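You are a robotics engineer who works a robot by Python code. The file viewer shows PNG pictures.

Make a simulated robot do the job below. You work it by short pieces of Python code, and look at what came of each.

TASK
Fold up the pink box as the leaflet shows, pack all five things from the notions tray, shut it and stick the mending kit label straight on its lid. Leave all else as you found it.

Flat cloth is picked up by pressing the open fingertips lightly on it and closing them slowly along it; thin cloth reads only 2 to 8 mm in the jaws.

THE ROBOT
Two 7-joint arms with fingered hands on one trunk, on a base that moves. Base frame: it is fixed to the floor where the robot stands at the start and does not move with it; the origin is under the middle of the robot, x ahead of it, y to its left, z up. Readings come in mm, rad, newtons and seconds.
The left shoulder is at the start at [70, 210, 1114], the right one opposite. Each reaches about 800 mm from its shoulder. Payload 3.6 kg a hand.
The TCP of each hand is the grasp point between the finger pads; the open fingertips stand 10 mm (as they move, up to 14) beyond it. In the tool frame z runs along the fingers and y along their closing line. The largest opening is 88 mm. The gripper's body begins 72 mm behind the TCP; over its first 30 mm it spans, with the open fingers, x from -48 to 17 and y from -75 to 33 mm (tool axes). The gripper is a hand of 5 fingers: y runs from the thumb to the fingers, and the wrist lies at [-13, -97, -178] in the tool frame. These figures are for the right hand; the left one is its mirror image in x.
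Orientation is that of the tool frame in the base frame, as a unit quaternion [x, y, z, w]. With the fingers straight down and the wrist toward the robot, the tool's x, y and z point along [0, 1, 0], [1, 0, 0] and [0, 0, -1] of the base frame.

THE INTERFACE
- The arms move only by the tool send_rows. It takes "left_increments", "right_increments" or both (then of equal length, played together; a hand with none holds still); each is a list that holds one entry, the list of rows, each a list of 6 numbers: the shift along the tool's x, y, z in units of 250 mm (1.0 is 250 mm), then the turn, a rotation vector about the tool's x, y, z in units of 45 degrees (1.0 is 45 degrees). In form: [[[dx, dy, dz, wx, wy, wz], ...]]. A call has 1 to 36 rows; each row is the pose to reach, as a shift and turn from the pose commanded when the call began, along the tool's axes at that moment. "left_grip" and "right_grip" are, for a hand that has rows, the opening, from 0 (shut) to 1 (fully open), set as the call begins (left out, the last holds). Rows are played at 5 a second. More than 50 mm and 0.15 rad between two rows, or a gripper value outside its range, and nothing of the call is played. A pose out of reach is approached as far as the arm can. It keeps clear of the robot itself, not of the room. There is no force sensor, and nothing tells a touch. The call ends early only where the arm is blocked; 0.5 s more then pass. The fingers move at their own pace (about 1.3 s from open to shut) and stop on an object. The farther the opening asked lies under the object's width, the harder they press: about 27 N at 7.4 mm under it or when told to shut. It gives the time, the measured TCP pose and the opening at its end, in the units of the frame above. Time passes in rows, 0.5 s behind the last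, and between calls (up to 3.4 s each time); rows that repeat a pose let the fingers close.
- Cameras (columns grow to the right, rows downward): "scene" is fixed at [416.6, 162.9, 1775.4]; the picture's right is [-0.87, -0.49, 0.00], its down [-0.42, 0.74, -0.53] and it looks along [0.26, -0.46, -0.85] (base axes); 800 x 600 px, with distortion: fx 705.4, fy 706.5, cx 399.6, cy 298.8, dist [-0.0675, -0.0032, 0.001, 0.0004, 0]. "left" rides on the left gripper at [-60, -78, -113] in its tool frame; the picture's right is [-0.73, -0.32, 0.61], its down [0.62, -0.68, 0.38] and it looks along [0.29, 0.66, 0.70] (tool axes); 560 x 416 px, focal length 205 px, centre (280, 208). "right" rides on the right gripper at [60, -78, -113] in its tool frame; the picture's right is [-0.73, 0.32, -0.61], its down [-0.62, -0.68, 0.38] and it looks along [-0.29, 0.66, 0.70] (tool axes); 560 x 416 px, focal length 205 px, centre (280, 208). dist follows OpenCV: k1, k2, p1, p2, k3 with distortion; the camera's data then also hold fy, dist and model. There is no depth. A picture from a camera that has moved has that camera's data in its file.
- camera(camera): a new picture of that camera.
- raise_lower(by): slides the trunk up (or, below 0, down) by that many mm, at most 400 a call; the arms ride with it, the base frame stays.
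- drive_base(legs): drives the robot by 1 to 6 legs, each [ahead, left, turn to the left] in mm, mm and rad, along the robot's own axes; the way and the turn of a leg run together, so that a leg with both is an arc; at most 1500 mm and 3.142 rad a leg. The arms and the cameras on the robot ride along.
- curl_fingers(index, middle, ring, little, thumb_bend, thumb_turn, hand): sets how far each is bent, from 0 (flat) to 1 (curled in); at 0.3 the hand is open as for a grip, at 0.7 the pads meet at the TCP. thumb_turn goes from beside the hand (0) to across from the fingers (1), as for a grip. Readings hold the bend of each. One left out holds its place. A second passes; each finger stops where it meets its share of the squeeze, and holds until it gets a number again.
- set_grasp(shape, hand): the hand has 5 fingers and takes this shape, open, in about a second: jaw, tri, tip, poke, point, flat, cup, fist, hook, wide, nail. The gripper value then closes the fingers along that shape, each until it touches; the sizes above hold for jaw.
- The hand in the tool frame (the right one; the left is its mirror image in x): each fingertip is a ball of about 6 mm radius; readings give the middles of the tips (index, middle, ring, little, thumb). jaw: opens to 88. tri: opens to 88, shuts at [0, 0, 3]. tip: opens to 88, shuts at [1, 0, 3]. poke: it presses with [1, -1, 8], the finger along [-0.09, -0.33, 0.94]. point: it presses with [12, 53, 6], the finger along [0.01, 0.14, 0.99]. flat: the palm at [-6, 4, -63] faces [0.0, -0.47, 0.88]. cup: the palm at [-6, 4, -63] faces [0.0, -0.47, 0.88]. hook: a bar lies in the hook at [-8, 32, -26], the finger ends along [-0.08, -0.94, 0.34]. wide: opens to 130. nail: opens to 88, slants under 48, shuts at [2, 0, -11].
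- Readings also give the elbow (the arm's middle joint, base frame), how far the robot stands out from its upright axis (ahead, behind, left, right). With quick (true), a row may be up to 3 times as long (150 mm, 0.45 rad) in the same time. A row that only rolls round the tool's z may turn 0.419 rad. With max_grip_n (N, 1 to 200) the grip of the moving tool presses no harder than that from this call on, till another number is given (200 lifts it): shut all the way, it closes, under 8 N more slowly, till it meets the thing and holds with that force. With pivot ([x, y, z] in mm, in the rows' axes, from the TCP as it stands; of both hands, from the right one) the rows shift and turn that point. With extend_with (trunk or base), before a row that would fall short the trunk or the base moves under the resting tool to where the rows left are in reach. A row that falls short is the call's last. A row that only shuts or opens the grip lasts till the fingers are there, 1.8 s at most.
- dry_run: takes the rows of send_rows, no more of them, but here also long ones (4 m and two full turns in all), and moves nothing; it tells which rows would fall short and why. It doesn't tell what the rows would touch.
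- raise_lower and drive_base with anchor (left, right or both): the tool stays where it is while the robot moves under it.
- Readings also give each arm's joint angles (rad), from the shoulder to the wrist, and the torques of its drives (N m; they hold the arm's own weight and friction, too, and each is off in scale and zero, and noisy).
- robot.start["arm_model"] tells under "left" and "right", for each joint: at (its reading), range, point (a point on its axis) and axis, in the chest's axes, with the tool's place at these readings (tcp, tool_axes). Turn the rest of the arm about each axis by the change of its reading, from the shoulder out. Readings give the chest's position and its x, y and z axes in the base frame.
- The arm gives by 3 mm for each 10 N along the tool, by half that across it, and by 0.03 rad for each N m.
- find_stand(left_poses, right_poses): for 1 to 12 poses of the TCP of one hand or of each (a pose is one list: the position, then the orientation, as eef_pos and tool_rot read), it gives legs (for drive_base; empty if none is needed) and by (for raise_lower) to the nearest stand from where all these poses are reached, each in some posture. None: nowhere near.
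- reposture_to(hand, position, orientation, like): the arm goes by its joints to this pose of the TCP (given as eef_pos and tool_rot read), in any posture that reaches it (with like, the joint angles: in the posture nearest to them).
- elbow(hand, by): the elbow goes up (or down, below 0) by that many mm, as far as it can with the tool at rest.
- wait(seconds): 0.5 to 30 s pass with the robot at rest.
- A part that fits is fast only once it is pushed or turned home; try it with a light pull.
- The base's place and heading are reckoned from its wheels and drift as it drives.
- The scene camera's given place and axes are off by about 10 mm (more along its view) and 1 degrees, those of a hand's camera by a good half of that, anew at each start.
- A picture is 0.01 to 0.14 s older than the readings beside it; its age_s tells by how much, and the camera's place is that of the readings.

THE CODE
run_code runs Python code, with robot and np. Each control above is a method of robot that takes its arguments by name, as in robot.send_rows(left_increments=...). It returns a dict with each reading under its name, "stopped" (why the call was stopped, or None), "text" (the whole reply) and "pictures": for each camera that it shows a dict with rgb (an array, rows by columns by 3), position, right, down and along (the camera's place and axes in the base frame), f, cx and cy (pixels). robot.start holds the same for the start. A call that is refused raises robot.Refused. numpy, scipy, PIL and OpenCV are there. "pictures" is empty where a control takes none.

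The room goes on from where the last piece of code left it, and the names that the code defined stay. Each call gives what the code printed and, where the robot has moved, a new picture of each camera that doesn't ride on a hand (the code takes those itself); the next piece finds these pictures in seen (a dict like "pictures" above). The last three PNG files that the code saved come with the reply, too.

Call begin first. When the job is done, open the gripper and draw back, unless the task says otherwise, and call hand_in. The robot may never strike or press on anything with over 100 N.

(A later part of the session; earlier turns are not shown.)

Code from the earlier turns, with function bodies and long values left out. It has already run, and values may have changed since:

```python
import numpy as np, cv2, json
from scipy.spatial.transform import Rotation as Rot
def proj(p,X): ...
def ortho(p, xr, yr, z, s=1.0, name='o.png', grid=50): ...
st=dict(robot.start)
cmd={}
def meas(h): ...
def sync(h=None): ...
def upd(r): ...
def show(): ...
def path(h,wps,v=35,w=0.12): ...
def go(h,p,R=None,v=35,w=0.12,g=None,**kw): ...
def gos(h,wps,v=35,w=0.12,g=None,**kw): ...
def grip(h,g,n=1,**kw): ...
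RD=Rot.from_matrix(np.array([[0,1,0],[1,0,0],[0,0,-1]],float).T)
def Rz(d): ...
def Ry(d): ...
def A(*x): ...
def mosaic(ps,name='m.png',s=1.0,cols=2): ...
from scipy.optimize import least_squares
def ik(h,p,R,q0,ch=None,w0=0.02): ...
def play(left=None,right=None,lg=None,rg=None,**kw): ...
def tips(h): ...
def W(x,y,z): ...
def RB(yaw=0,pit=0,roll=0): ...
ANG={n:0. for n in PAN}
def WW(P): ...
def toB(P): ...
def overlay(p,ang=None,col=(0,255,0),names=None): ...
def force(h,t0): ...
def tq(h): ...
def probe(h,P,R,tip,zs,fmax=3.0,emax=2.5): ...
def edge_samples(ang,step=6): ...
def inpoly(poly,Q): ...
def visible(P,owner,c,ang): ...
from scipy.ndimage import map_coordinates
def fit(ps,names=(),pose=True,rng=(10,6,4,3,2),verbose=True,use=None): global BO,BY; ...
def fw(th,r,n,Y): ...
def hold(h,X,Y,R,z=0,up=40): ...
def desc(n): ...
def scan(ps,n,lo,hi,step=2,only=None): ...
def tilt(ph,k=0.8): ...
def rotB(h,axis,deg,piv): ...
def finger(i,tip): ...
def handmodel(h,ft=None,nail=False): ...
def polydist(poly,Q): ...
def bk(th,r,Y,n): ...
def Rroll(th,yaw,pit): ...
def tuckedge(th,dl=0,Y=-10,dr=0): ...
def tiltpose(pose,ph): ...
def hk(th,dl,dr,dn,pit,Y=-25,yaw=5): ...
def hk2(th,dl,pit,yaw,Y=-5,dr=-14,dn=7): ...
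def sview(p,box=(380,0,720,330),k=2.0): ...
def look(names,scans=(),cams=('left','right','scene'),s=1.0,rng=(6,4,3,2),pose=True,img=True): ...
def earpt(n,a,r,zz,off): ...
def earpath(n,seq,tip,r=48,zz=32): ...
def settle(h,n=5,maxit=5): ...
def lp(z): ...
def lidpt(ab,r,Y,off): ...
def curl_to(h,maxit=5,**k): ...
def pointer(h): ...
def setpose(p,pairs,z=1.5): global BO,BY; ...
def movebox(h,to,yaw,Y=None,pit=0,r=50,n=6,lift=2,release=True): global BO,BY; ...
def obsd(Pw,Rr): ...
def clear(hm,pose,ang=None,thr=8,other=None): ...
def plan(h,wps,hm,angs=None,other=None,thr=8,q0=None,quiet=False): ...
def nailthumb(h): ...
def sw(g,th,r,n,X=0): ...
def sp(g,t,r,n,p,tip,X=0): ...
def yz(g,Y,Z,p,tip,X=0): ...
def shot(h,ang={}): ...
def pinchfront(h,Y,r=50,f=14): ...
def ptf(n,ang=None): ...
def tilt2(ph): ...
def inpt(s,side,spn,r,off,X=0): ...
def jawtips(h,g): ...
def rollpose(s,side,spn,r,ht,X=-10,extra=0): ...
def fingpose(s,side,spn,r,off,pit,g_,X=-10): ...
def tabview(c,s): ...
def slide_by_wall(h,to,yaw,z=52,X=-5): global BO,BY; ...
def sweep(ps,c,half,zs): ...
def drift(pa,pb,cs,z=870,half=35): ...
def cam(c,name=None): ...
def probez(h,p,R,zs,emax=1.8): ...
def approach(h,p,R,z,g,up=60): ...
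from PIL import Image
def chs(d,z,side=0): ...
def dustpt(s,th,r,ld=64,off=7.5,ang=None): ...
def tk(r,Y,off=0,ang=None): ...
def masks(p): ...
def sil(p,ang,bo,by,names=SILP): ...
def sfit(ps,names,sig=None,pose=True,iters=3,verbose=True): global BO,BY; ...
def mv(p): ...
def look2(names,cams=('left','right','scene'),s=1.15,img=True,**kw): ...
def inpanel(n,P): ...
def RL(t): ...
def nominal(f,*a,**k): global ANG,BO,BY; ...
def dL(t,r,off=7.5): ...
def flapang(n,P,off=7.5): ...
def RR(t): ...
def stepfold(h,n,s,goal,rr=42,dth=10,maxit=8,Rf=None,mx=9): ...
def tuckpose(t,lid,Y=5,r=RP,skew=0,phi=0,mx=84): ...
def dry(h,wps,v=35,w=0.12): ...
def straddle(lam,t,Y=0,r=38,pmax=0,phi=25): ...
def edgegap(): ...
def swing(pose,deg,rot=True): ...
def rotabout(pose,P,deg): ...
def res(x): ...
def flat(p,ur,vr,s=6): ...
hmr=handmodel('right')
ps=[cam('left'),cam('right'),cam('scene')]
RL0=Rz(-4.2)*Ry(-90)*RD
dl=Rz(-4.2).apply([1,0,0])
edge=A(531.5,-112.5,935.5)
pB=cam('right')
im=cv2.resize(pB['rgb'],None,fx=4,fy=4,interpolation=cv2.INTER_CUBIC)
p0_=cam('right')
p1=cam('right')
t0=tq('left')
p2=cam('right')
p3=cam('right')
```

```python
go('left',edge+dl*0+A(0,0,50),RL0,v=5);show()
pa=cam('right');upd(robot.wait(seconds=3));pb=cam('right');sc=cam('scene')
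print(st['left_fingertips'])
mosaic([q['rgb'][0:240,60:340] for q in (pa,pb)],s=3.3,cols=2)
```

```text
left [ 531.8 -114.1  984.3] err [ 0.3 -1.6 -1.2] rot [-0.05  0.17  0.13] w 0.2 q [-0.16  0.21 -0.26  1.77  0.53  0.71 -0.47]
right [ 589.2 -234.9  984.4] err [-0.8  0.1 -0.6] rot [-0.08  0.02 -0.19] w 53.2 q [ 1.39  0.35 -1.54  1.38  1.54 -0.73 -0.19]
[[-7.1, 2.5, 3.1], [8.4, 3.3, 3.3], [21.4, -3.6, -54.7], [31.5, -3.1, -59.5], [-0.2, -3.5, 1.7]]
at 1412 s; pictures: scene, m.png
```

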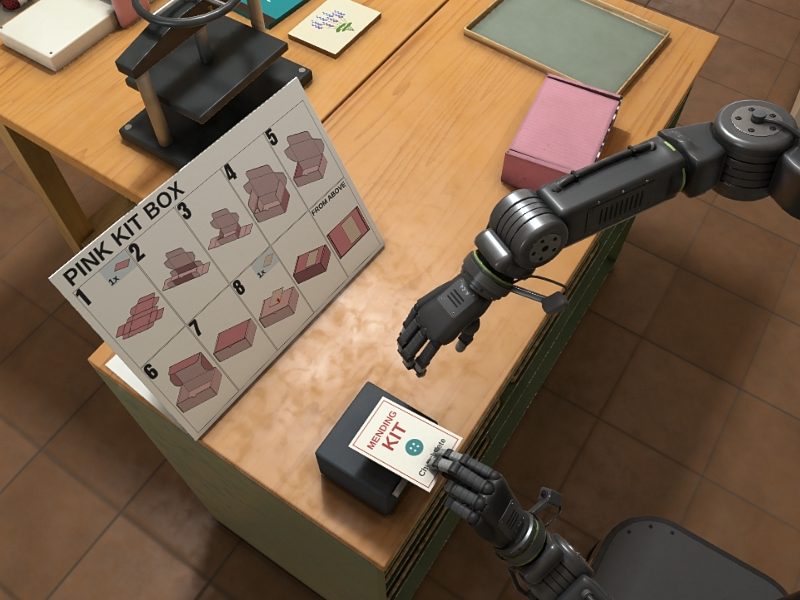

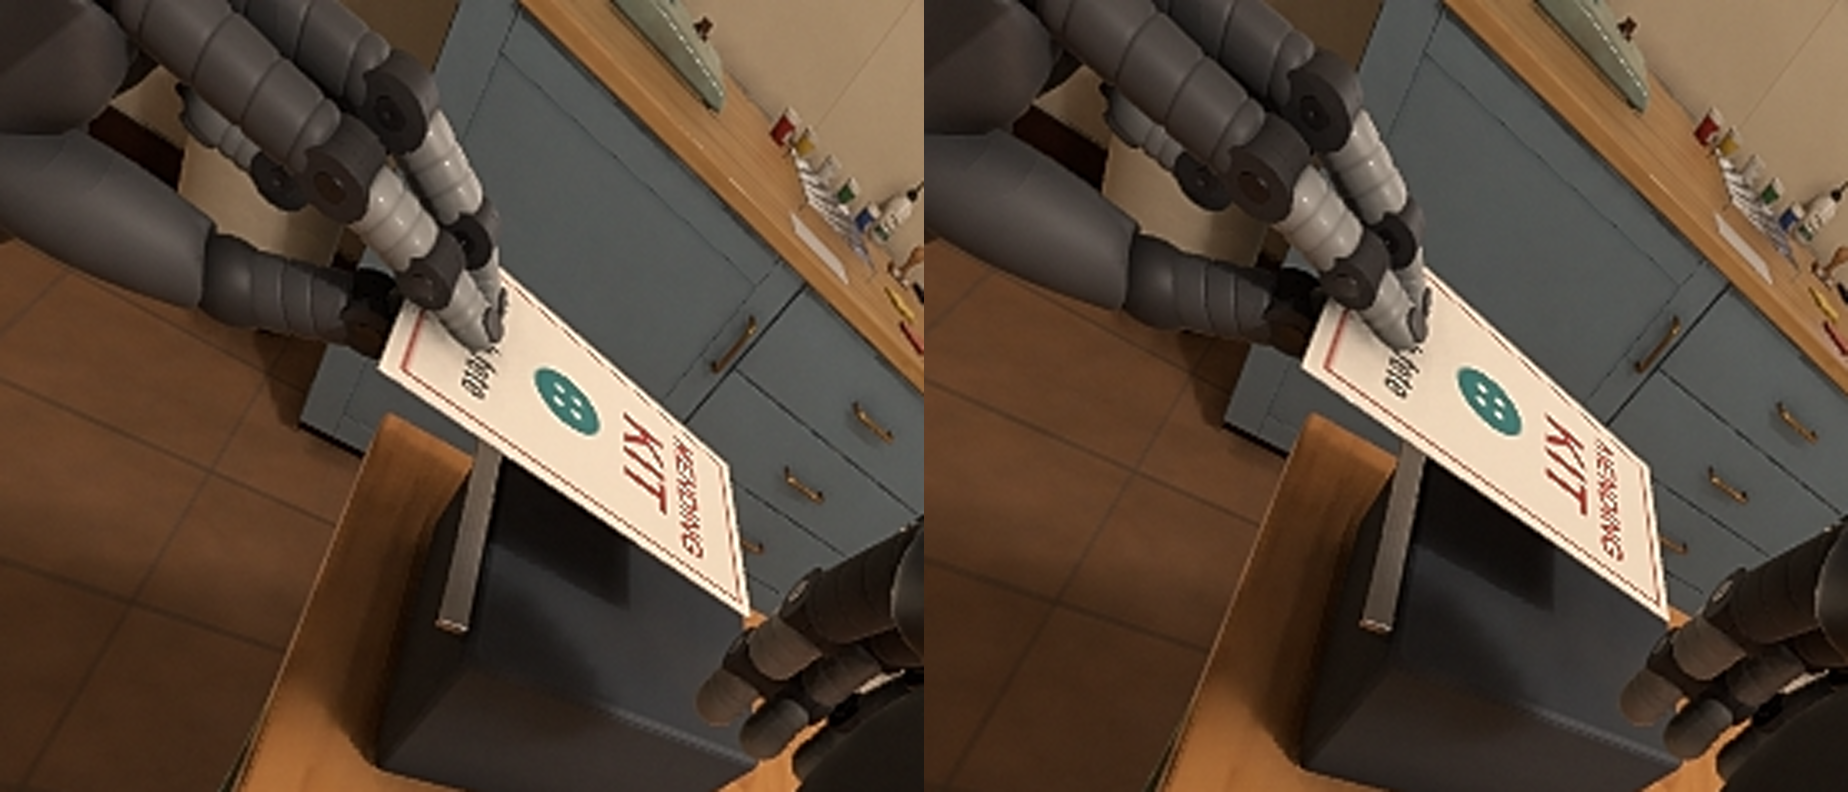

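```python
LW,LL=76.2,114.3
LC=A([LL/2,LW/2,0],[LL/2,-LW/2,0],[-LL/2,-LW/2,0],[-LL/2,LW/2,0])   # FL, FR, NR, NL
def lfit(ps,pose,rngs=(5,3,2,1.5),free=(0,1,2,3,4,5),verbose=True,w=None):
    c,R=pose
    S=[];D=[]
    for i in range(4):
        a,b=LC[i],LC[(i+1)%4];n=int(np.linalg.norm(b-a)/2.5)
        for t in np.linspace(0.04,0.96,n): S.append(a+(b-a)*t);D.append((b-a)/np.linalg.norm(b-a))
    S=np.array(S);D=np.array(D)
    for rg in rngs:
        M=[]
        for p in ps:
            f=cv2.GaussianBlur(p['rgb'].astype(np.float32),(0,0),0.5);g=f[...,1]
            P=c+R.apply(S);uv=proj(p,P);tn=proj(p,P+R.apply(D))-uv;tn/=np.linalg.norm(tn,axis=1)[:,None];nr=np.c_[-tn[:,1],tn[:,0]]
            nr*=np.sign(((uv-proj(p,c[None]))*nr).sum(1))[:,None]
            ts=np.arange(-rg-1,rg+1.01,0.25);G=uv[:,None]+nr[:,None]*ts[None,:,None]
            v=map_coordinates(g,[G[...,1],G[...,0]],order=3,mode='nearest');gr=v[:,:-4]-v[:,4:];tt=ts[2:-2]
            k=(gr*np.exp(-(tt/(1.5*rg))**2/2)).argmax(1);gm=gr[np.arange(len(k)),k]
            T=uv+nr*tt[k][:,None];Ti=T-nr*1.0
            inn=np.stack([map_coordinates(f[...,ch],[Ti[:,1],Ti[:,0]],order=1,mode='nearest') for ch in range(3)],1)
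            good=(gm>12)&(inn[:,1]>125)&(inn[:,1]>0.78*inn[:,0])&(uv[:,0]>3)&(uv[:,1]>3)&(uv[:,0]<g.shape[1]-4)&(uv[:,1]<g.shape[0]-4)
            M.append((good,T,nr))
        def res(x):
            xx=np.zeros(6);xx[list(free)]=x
            P=c+xx[:3]+(Rot.from_rotvec(xx[3:]/100)*R).apply(S)
            return np.concatenate([((proj(p,P[m[0]])-m[1][m[0]])*m[2][m[0]]).sum(1)*(w[i] if w else 1) for i,(p,m) in enumerate(zip(ps,M)) if m[0].any()]+[x*0.03])
        r=least_squares(res,np.zeros(len(free)),loss='cauchy',f_scale=max(0.4,rg/5))
        xx=np.zeros(6);xx[list(free)]=r.x;c=c+xx[:3];R=Rot.from_rotvec(xx[3:]/100)*R
    if verbose: print('label',c.round(1),'ypr',R.as_euler('ZYX',degrees=True).round(2),'n',[int(m[0].sum()) for m in M],'med %.2f'%np.median(np.abs(r.fun)))
    return c,R
def lov(p,pose,col=(0,255,0)):
    q=dict(p);im=p['rgb'].copy();uv=proj(p,pose[0]+pose[1].apply(LC))
    cv2.polylines(im,[np.round(uv*16).astype(np.int32)],True,col,1,cv2.LINE_AA,4);q['rgb']=cv2.addWeighted(im,0.5,p['rgb'],0.5,0);return q
obs=[(731,466),(750,618),(380,367)]
def r_(x):
    R=Rot.from_euler('ZYX',x[3:],degrees=True);P=x[:3]+R.apply(LC)
    pin=x[:3]+R.apply([-LL/2+13.5,0,0])
    return np.r_[(proj(pa,P[:3])-(np.array(obs)/3.3+A(60,0))).ravel(),(pin-(meas('left')[0]+meas('left')[1].apply([0,0,2.5])))*0.3]
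r=least_squares(r_,[577,-117,980,-4,5,0]);print(r.x,r.fun.round(1))
LP=lfit([pb],(r.x[:3],Rot.from_euler('ZYX',r.x[3:],degrees=True)))
def inhand(LP):
    p,R=meas('left');return (R.inv().apply(LP[0]-p),R.inv()*LP[1])
def fromhand(LH,pose=None):
    p,R=pose or meas('left');return (p+R.apply(LH[0]),R*LH[1])
LH=inhand(LP);print(LH[0],meas('left')[1].inv().apply(LP[0]+LP[1].apply([-LL/2,0,0])-meas('left')[0]))
mosaic([lov(pb,LP)['rgb'][0:240,60:340],lov(sc,LP)['rgb'][330:570,280:560]],s=3.3,cols=2)
```

```text
[ 579.18 -115.87  981.2    -4.66    6.41   -1.14] [-0.2 -0.1  0.2  0.2 -0.2  0.   0.5  0.6  0.5]
label [ 577.4 -117.1  981.3] ypr [-3.67  8.14 -0.87] n [124] med 0.01
[ 0.41 -3.07 45.84] [ -0.11   4.97 -10.74]
at 1412 s; pictures: m.png
```

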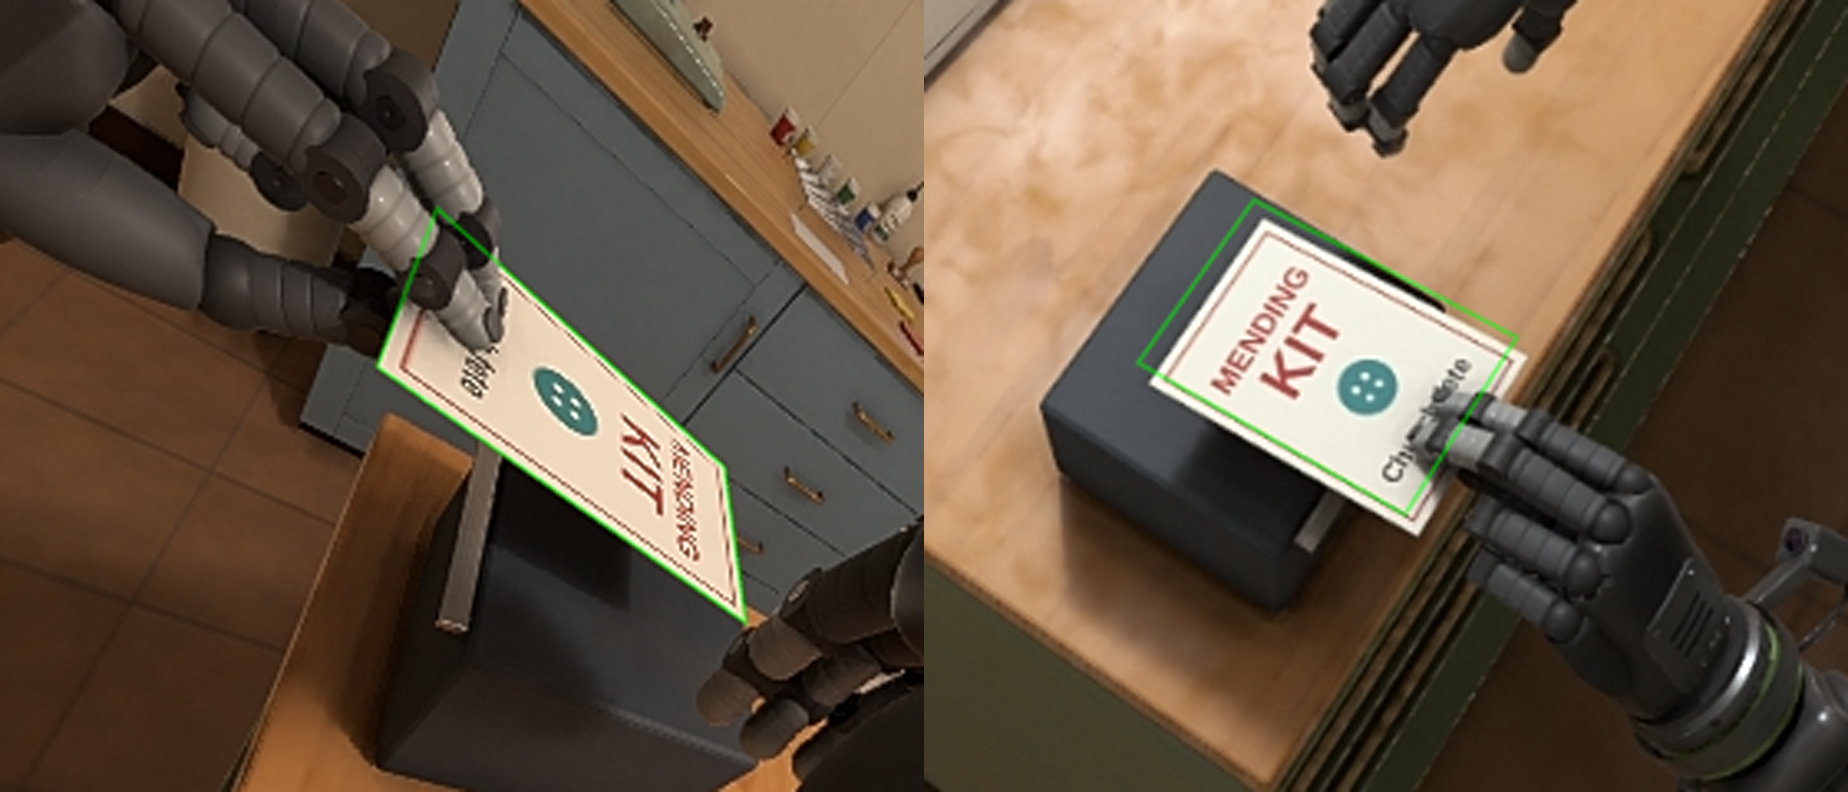

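```python
QLn=np.array(st['left_joint angles']);QRn=np.array(st['right_joint angles'])
for dx in (470,510):
  for dy in (0,60,120):
    for z in (1160,1215):
      ch=(A(571-dx,-781-dy,z),Rz(-4.4).as_matrix());o=[]
      for pit in (-88,-70):
        q,e,m,el=ik('left',W(-43,-19,92),RB(0,pit),QLn,ch);o.append('L%d %s q6 %.1f'%(pit,'%.2f'%m if e<2 else 'X',q[5]))
      for yaw in (60,90):
        q,e,m,el=ik('right',W(42,-19,85),RB(yaw,0),QRn,ch);o.append('R%d %s'%(yaw,'%.2f'%m if e<2 else 'X'))
      print(dx,dy,z,o)
```

```text
470 0 1160 ['L-88 0.40 q6 0.8', 'L-70 0.34 q6 0.6', 'R60 0.51', 'R90 0.27']
470 0 1215 ['L-88 0.40 q6 1.0', 'L-70 0.36 q6 0.7', 'R60 0.58', 'R90 0.32']
470 60 1160 ['L-88 0.46 q6 0.7', 'L-70 0.22 q6 0.3', 'R60 0.51', 'R90 0.29']
470 60 1215 ['L-88 0.47 q6 0.9', 'L-70 0.36 q6 0.5', 'R60 0.59', 'R90 0.34']
470 120 1160 ['L-88 0.50 q6 0.6', 'L-70 0.17 q6 0.1', 'R60 0.42', 'R90 0.28']
470 120 1215 ['L-88 0.51 q6 0.8', 'L-70 0.38 q6 0.4', 'R60 0.40', 'R90 0.25']
510 0 1160 ['L-88 0.39 q6 0.8', 'L-70 0.34 q6 0.6', 'R60 0.48', 'R90 0.19']
510 0 1215 ['L-88 0.39 q6 0.9', 'L-70 0.35 q6 0.7', 'R60 0.55', 'R90 0.22']
510 60 1160 ['L-88 0.44 q6 0.7', 'L-70 0.13 q6 0.2', 'R60 0.49', 'R90 0.18']
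510 60 1215 ['L-88 0.46 q6 0.9', 'L-70 0.34 q6 0.5', 'R60 0.48', 'R90 0.22']
510 120 1160 ['L-88 0.51 q6 0.6', 'L-70 0.12 q6 0.0', 'R60 0.31', 'R90 X']
510 120 1215 ['L-88 0.49 q6 0.8', 'L-70 0.35 q6 0.3', 'R60 0.28', 'R90 X']
at 1412 s; pictures: none, as the robot has not moved
```

```python
play(left=path('left',[(A(505,-112,1005),RL0)],12,0.08),right=path('right',[(A(560,-290,1030),Rz(55)*Ry(-8)*RD)],20,0.08))
x,y,th=st['robot x, y, heading'];dv=Rz(-np.degrees(th)).apply([88-x,-831-y,0]);print(dv)
r=upd(robot.drive_base(legs=[[float(dv[0]),float(dv[1]),0]]));sync('left');sync('right');print(r['stopped'],st['robot x, y, heading']);show()
pr=cam('right');sc=cam('scene')
LP=lfit([pr],fromhand(LH));LH=inhand(LP)
mosaic([overlay(lov(pr,LP),names=['front','back','lid','sideL','sideR']),sview(sc,k=1.26)],s=1.7,cols=2)
```

```text
[ 124.36 -572.15    0.  ]
None [94.4, -830.3, -0.085]
left [ 585.8 -695.3 1005.3] err [0. 0. 0.] rot [0. 0. 0.] w 0.2 q [-0.25  0.23 -0.25  1.91  0.56  0.67 -0.52]
right [ 638.9 -873.6 1030.3] err [0. 0. 0.] rot [0. 0. 0.] w 53.2 q [ 1.46  0.58 -1.53  1.68  1.41 -0.78  0.09]
label [ 631.4 -698.  1000.7] ypr [-3.88  7.8  -1.76] n [130] med 0.01
at 1416 s; pictures: scene, m.png
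```

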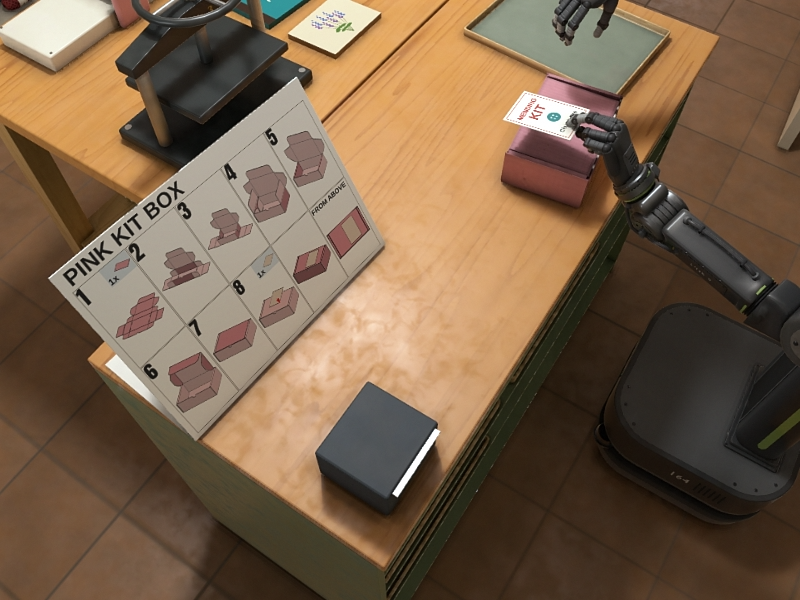

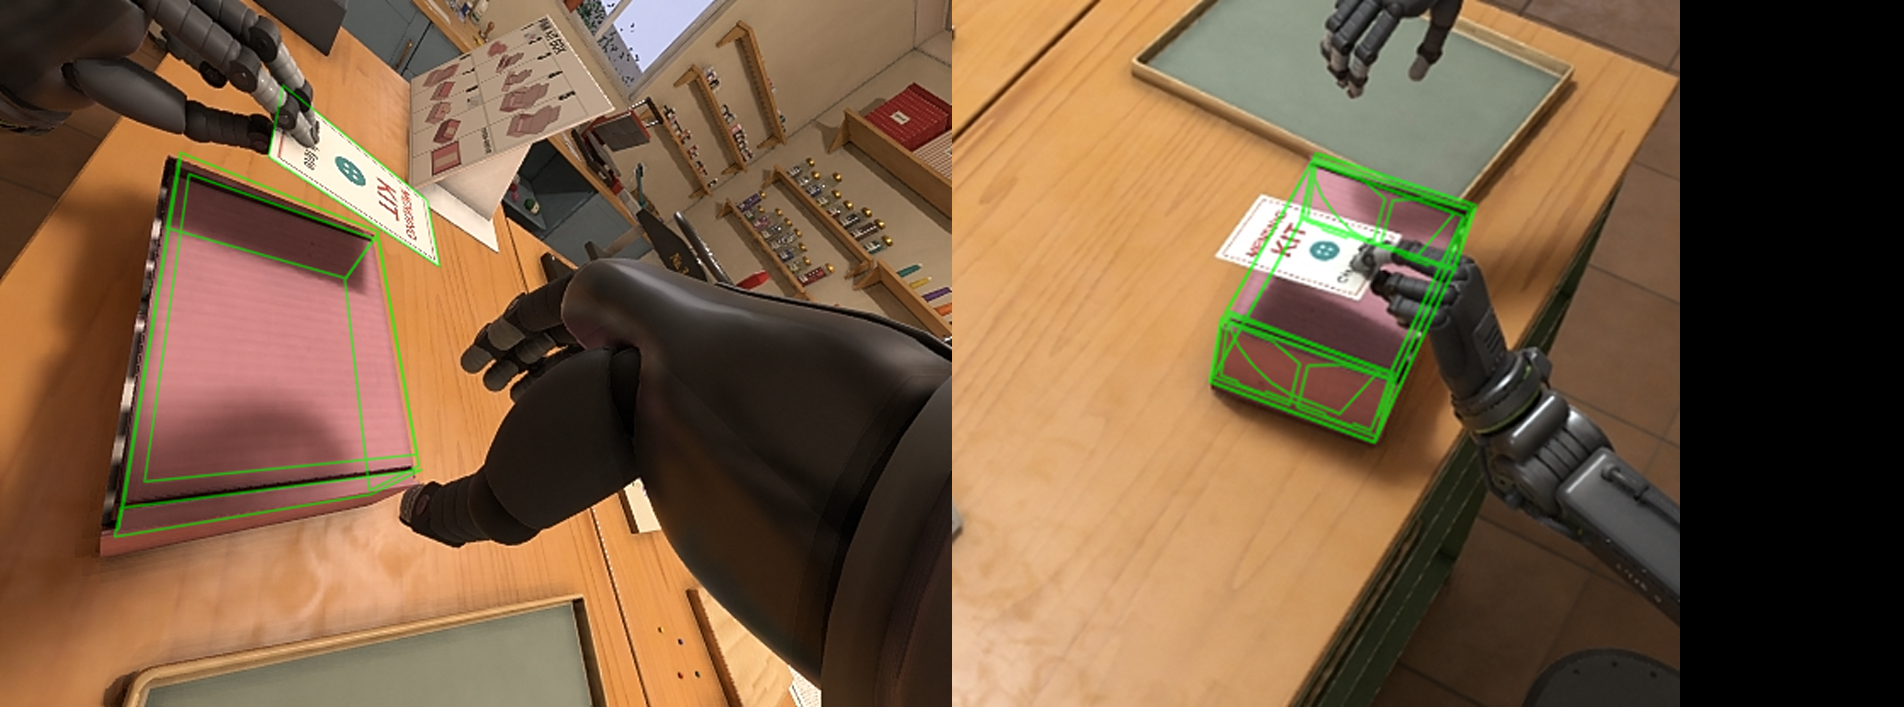

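```python
_=ortho(pr,(520,700),(-900,-630),933,s=5.5,grid=10)
```

```text
at 1416 s; pictures: o.png
```

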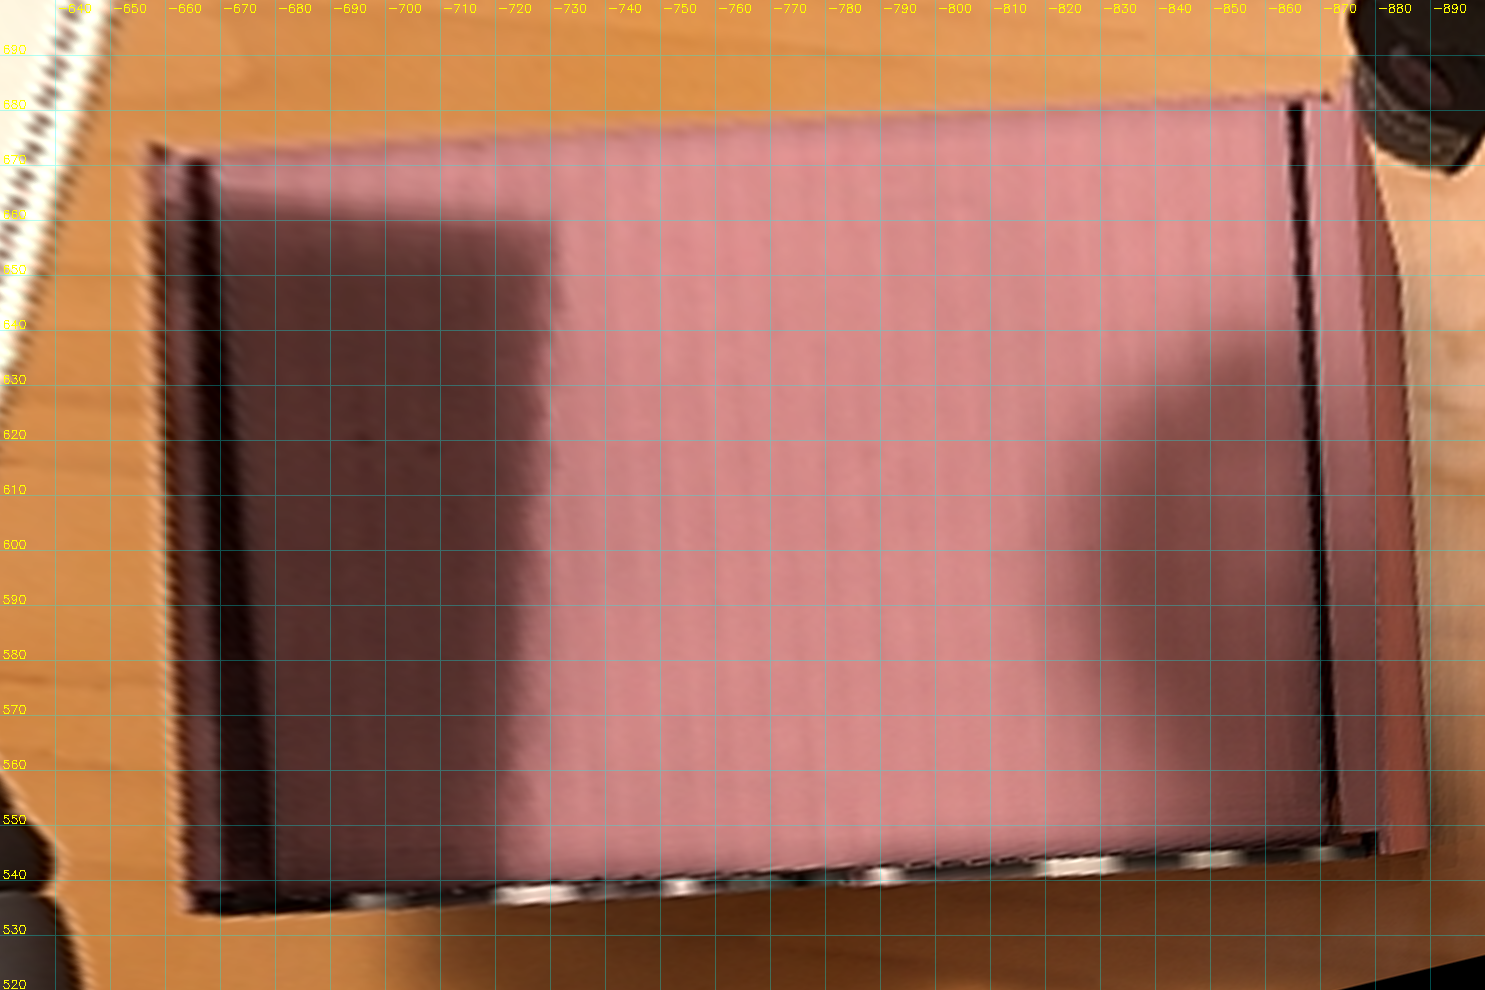

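```python
BO=np.array([609.6,-769.8]);BY=2.9
XF,YL,ZL=57.6,-19.4,72.3
def labelpose(beta,h,dx=0,dy=0,dyaw=0):
    R=Rz(BY+dyaw)*Ry(beta);return (W(XF+dx,YL+dy,ZL+h)-R.apply([LL/2,0,0]),R)
def handfor(LPd,LH):
    R=LPd[1]*LH[1].inv();return (LPd[0]-R.apply(LH[0]),R)
def report(LP):
    P=toB(LP[0]+LP[1].apply(LC));e=(Rz(-BY)*LP[1]).as_euler('ZYX',degrees=True)
    print('corners FL FR NR NL',P.round(1).tolist(),'far mid',P[:2].mean(0).round(1),'centre',P.mean(0).round(1),'ypr',e.round(2));return P,e
hml=handmodel('left');ANG.update(lid=92,back=90,front=90,tuck=88)
wl=[handfor(labelpose(12,45),LH),handfor(labelpose(17,25),LH),handfor(labelpose(17,8),LH),handfor(labelpose(17,0),LH)]
print(plan('left',wl,hml,thr=15,other=(hmr,cmd['right'])))
gos('left',wl[:3],v=8,w=0.04);show()
pr=cam('right');LP=lfit([pr],fromhand(LH));LH=inhand(LP);report(LP)
mosaic([overlay(lov(pr,LP),names=['front','back','lid','sideL','sideR']),cam('left')],s=1.7,cols=2)
```

```text
Traceback (most recent call last):
  File "code76", line 21, in plan
    c=clear(hm,w,ang,thr,other)
  File "code76", line 11, in clear
    for k,d in obsd(Pw,Rr).items():
               ~~~~^^^^^^^
  File "code76", line 7, in obsd
    o['LEAFLET']=polydist(A([0,0],[LW,0],[LW,LH],[0,LH]),(Pw-LBL)@LM)-Rr
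                          ~^^^^^^^^^^^^^^^^^^^^^^^^^^^^^
  File "code5", line 69, in A
    def A(*x): return np.array(x,float)
                      ~~~~~~~~^^^^^^^^^
ValueError: setting an array element with a sequence. The requested array has an inhomogeneous shape after 2 dimensions. The detected shape was (4, 2) + inhomogeneous part.
at 1416 s; pictures: none, as the robot has not moved
```

```python
LIH=LH;LW,LH=416.,305.
wl=[handfor(labelpose(12,45),LIH),handfor(labelpose(17,25),LIH),handfor(labelpose(17,8),LIH),handfor(labelpose(17,0),LIH)]
assert plan('left',wl,hml,thr=15,other=(hmr,cmd['right']))
gos('left',wl[:3],v=8,w=0.04);show()
pr=cam('right');LP=lfit([pr],fromhand(LIH));LIH=inhand(LP);report(LP)
mosaic([overlay(lov(pr,LP),names=['front','back','lid','sideL','sideR']),cam('left')],s=1.7,cols=2)
```

```text
0 [-43. -20. 137.] q [-0.2  0.  -0.5  1.9  0.7  0.7 -1. ] e0 m0.45 {}
1 [-41. -20. 126.] q [-0.2  0.1 -0.5  1.9  0.9  0.7 -1.2] e0 m0.49 {}
2 [-41. -20. 109.] q [-0.2  0.1 -0.6  1.8  0.9  0.8 -1.1] e0 m0.52 {}
3 [-41. -20. 101.] q [-0.2  0.1 -0.6  1.8  0.9  0.8 -1.1] e0 m0.54 {'thT-front': 13, 'th-front': 9, 'thT-lid': 14, 'th-lid': 14, 'thT-tuck': 15, 'th-tuck': 14}
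left [ 569.5 -791.9  968.9] err [ 0.24 -0.34 -0.92] rot [ 0.04  0.05 -0.22] w 0.2 q [-0.26 -0.01 -0.44  1.84  0.67  0.67 -0.96]
right [ 640.3 -872.8 1029.3] err [ 1.4  0.8 -1. ] rot [0.03 0.11 0.01] w 53.2 q [ 1.46  0.58 -1.53  1.68  1.41 -0.78  0.09]
label [ 613.9 -792.2  957.7] ypr [ 2.78 17.71  0.47] n [136] med 0.02
corners FL FR NR NL [[57.8, 15.4, 79.6], [57.4, -60.8, 79.0], [-51.5, -60.6, 113.8], [-51.1, 15.6, 114.4]] far mid [ 57.6 -22.7  79.3] centre [  3.1 -22.6  96.7] ypr [-0.12 17.71  0.47]
at 1421 s; pictures: scene, m.png
```

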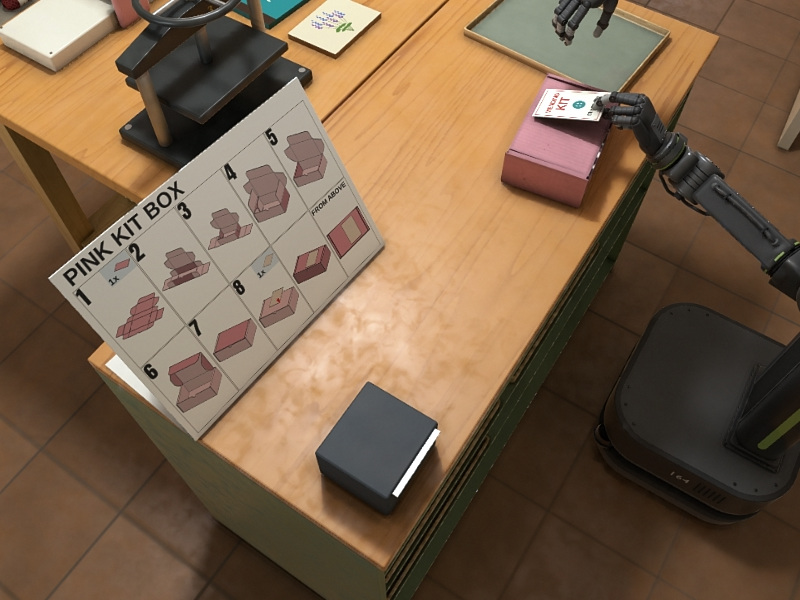

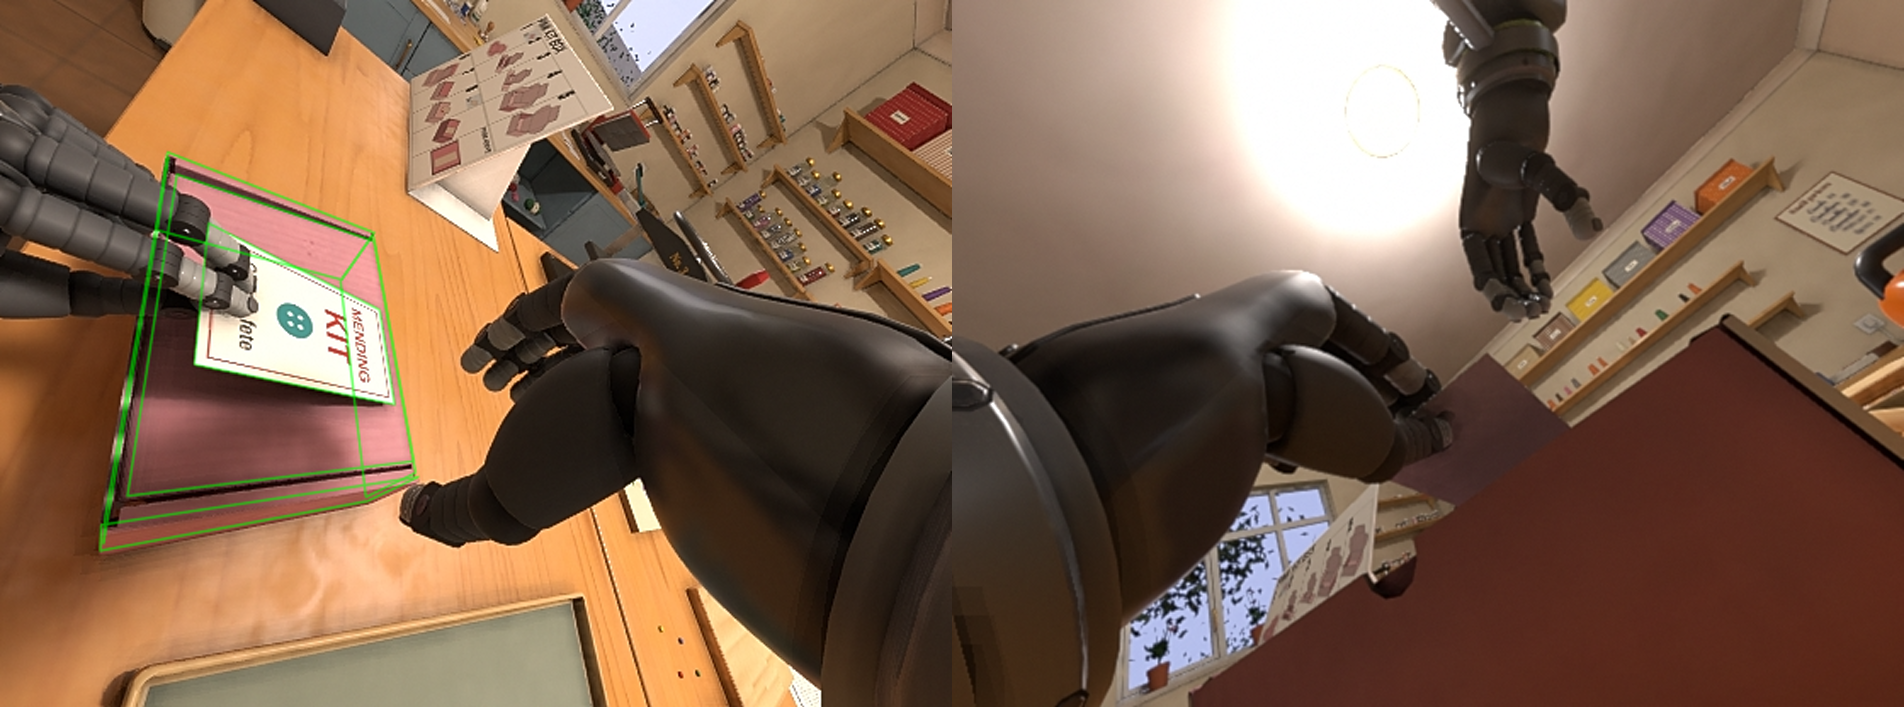

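```python
go('left',*handfor(labelpose(16,4),LIH),v=3,w=0.02)
pr=cam('right');LP=lfit([pr],fromhand(LIH));LIH=inhand(LP);report(LP)
sc=cam('scene')
TOP=A([-70,109.5,72],[70,109.5,72],[70,-109.5,72],[-70,-109.5,72])
def zoomsc(sc,LP,k=8):
    x0,y0,x1,y1=490,60,640,215
    im=cv2.resize(sc['rgb'][y0:y1,x0:x1],None,fx=k,fy=k,interpolation=cv2.INTER_CUBIC)
    for P,col in ((WW(TOP),(0,255,0)),(LP[0]+LP[1].apply(LC),(0,0,255))):
        for u in proj(sc,P): cv2.circle(im,(int((u[0]-x0+.5)*k),int((u[1]-y0+.5)*k)),3,col,-1)
    return im
Image.fromarray(zoomsc(sc,LP)).save('s.png')
```

```text
label [ 613.9 -790.   951.9] ypr [ 1.95 16.08  0.85] n [136] med 0.03
corners FL FR NR NL [[59.0, 16.8, 75.6], [57.4, -59.4, 74.5], [-52.4, -57.6, 106.2], [-50.8, 18.6, 107.3]] far mid [ 58.2 -21.3  75.1] centre [  3.3 -20.4  90.9] ypr [-0.95 16.08  0.85]
at 1422 s; pictures: scene, s.png
```

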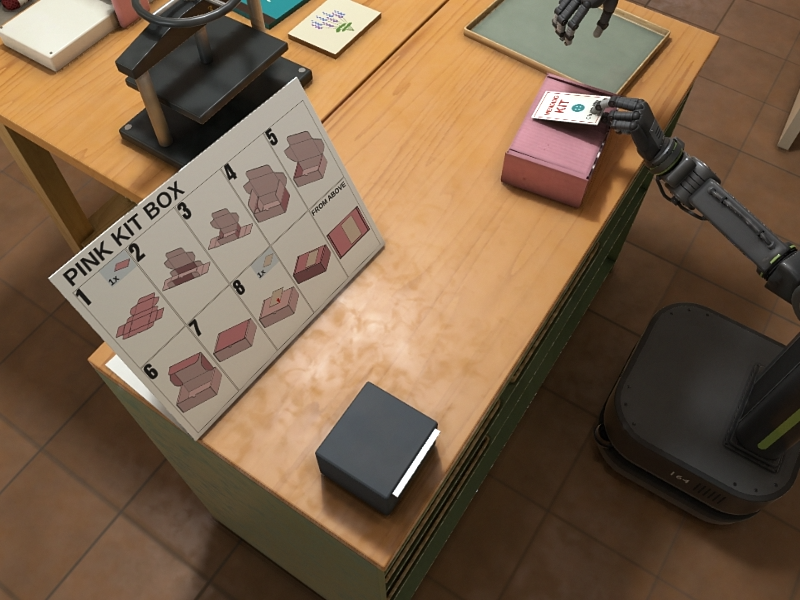

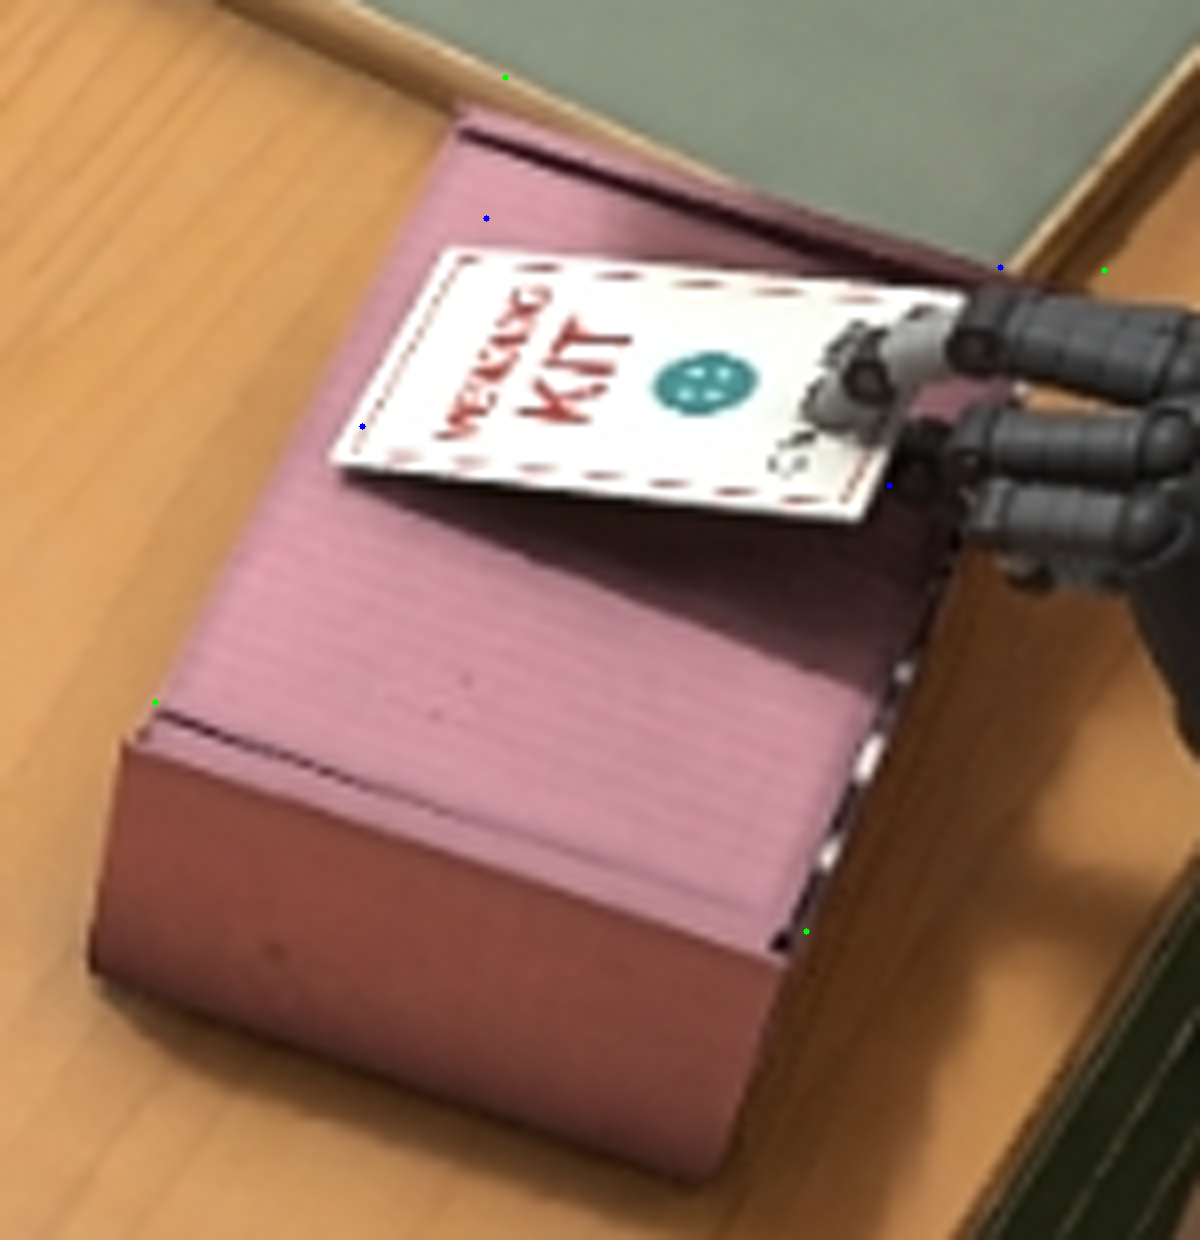

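```python
def trim(dz=0,gain=1.0):
    P=toB(LP[0]+LP[1].apply(LC));e=(Rz(-BY)*LP[1]).as_euler('ZYX',degrees=True)
    Q=Rz(-e[0]*gain)*Rot.from_rotvec(-np.radians(e[2])*gain*LP[1].apply([1,0,0]))
    sh=Rz(BY).apply([XF-P[:2,0].mean(),YL-P[:,1].mean(),0])*gain+A(0,0,dz)
    p,R=cmd['left'];go('left',LP[0]+Q.apply(p-LP[0])+sh,Q*R,v=3,w=0.02)
trim(0)
pr=cam('right');LP=lfit([pr],fromhand(LIH));LIH=inhand(LP);P,e=report(LP)
if abs(e[0])>0.5 or abs(P[:,1].mean()-YL)>1:
    trim(0,0.7);pr=cam('right');LP=lfit([pr],fromhand(LIH));LIH=inhand(LP);P,e=report(LP)
for k in range(2):
    go('left',cmd['left'][0]+A(0,0,-2.2),v=2)
    pr=cam('right');LP=lfit([pr],fromhand(LIH));LIH=inhand(LP);P,e=report(LP)
Image.fromarray(cv2.resize(pr['rgb'][80:340,40:290],None,fx=4.5,fy=4.5,interpolation=cv2.INTER_CUBIC)).save('r.png')
```

```text
label [ 612.5 -788.8  951.7] ypr [ 3.   16.1  -0.27] n [134] med 0.02
corners FL FR NR NL [[56.7, 19.0, 74.7], [57.0, -57.2, 75.0], [-52.8, -57.3, 106.7], [-53.1, 18.9, 106.4]] far mid [ 56.9 -19.1  74.8] centre [  2.  -19.2  90.7] ypr [ 0.1  16.1  -0.27]
label [ 612.6 -789.7  949.4] ypr [ 3.13 16.07 -0.39] n [133] med 0.02
corners FL FR NR NL [[56.7, 18.2, 72.3], [57.1, -57.9, 72.8], [-52.7, -58.4, 104.5], [-53.1, 17.8, 104.0]] far mid [ 56.9 -19.9  72.6] centre [  2.  -20.1  88.4] ypr [ 0.23 16.07 -0.39]
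label [ 613.2 -789.2  948.6] ypr [ 3.13 15.23 -0.26] n [135] med 0.01
corners FL FR NR NL [[57.6, 18.8, 72.4], [58.0, -57.4, 72.8], [-52.3, -57.9, 102.8], [-52.7, 18.3, 102.5]] far mid [ 57.8 -19.3  72.6] centre [  2.7 -19.5  87.6] ypr [ 0.23 15.23 -0.26]
at 1424 s; pictures: scene, r.png
```

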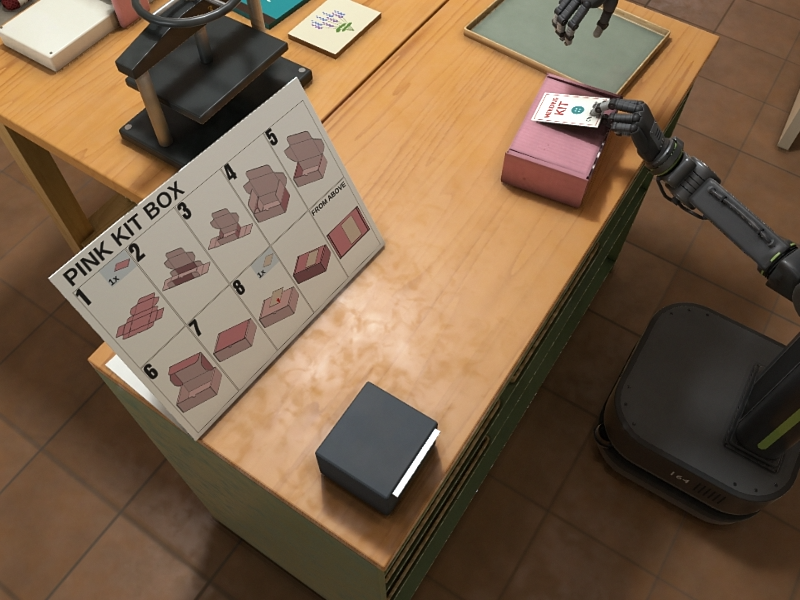

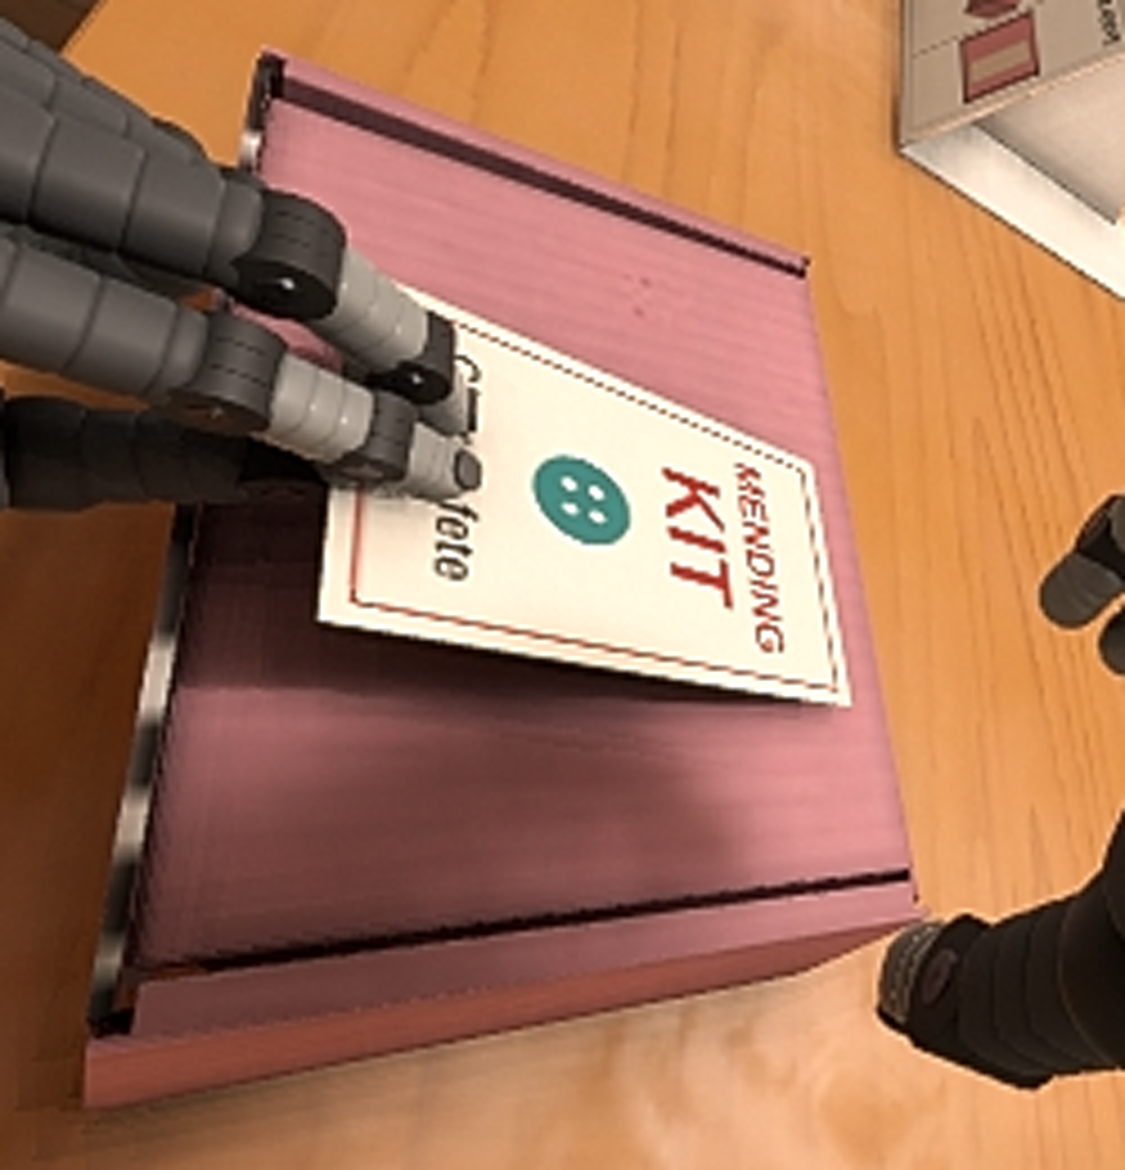

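```python
import inspect
pr=cam('right');pl=cam('left');sc=cam('scene')
Image.fromarray(pr['rgb']).resize((1120,832),Image.BICUBIC).save('a.png')
Image.fromarray(pl['rgb']).resize((1120,832),Image.BICUBIC).save('b.png')
Image.fromarray(sc['rgb']).resize((1200,900),Image.BICUBIC).save('c.png')
report(LP)
print(toB(tips('left')).round(1), toB(tips('right')).round(1))
import os;print(os.listdir('.'))
```

```text
corners FL FR NR NL [[57.6, 18.8, 72.4], [58.0, -57.4, 72.8], [-52.3, -57.9, 102.8], [-52.7, 18.3, 102.5]] far mid [ 57.8 -19.3  72.6] centre [  2.7 -19.5  87.6] ypr [ 0.23 15.23 -0.26]
[[ -37.7  -24.8  100.1]
 [ -37.8   -9.2  100.4]
 [ -96.2    3.6  101.5]
 [-100.9   13.7  102.6]
 [ -40.1  -17.2   93.1]] [[  41.3  -75.8  168.6]
 [  51.5  -84.6  170.1]
 [  63.9  -93.   172.6]
 [  73.7 -100.1  184.1]
 [   5.7 -129.9  160.6]]
['now.json', '.link', 'left0.png', 'r.png', 'm2.png', 'leaf.png', '.new', 'a.png', '.mark', 'c.png', 's.png', '.shown', 'd.png', 'right0.png', 'l.png', 'scene0.png', 'printed.txt', 'pics', 'o.png', 'f.png', 'm.png', 'b.png']
at 1424 s; pictures: a.png, b.png, c.png
```

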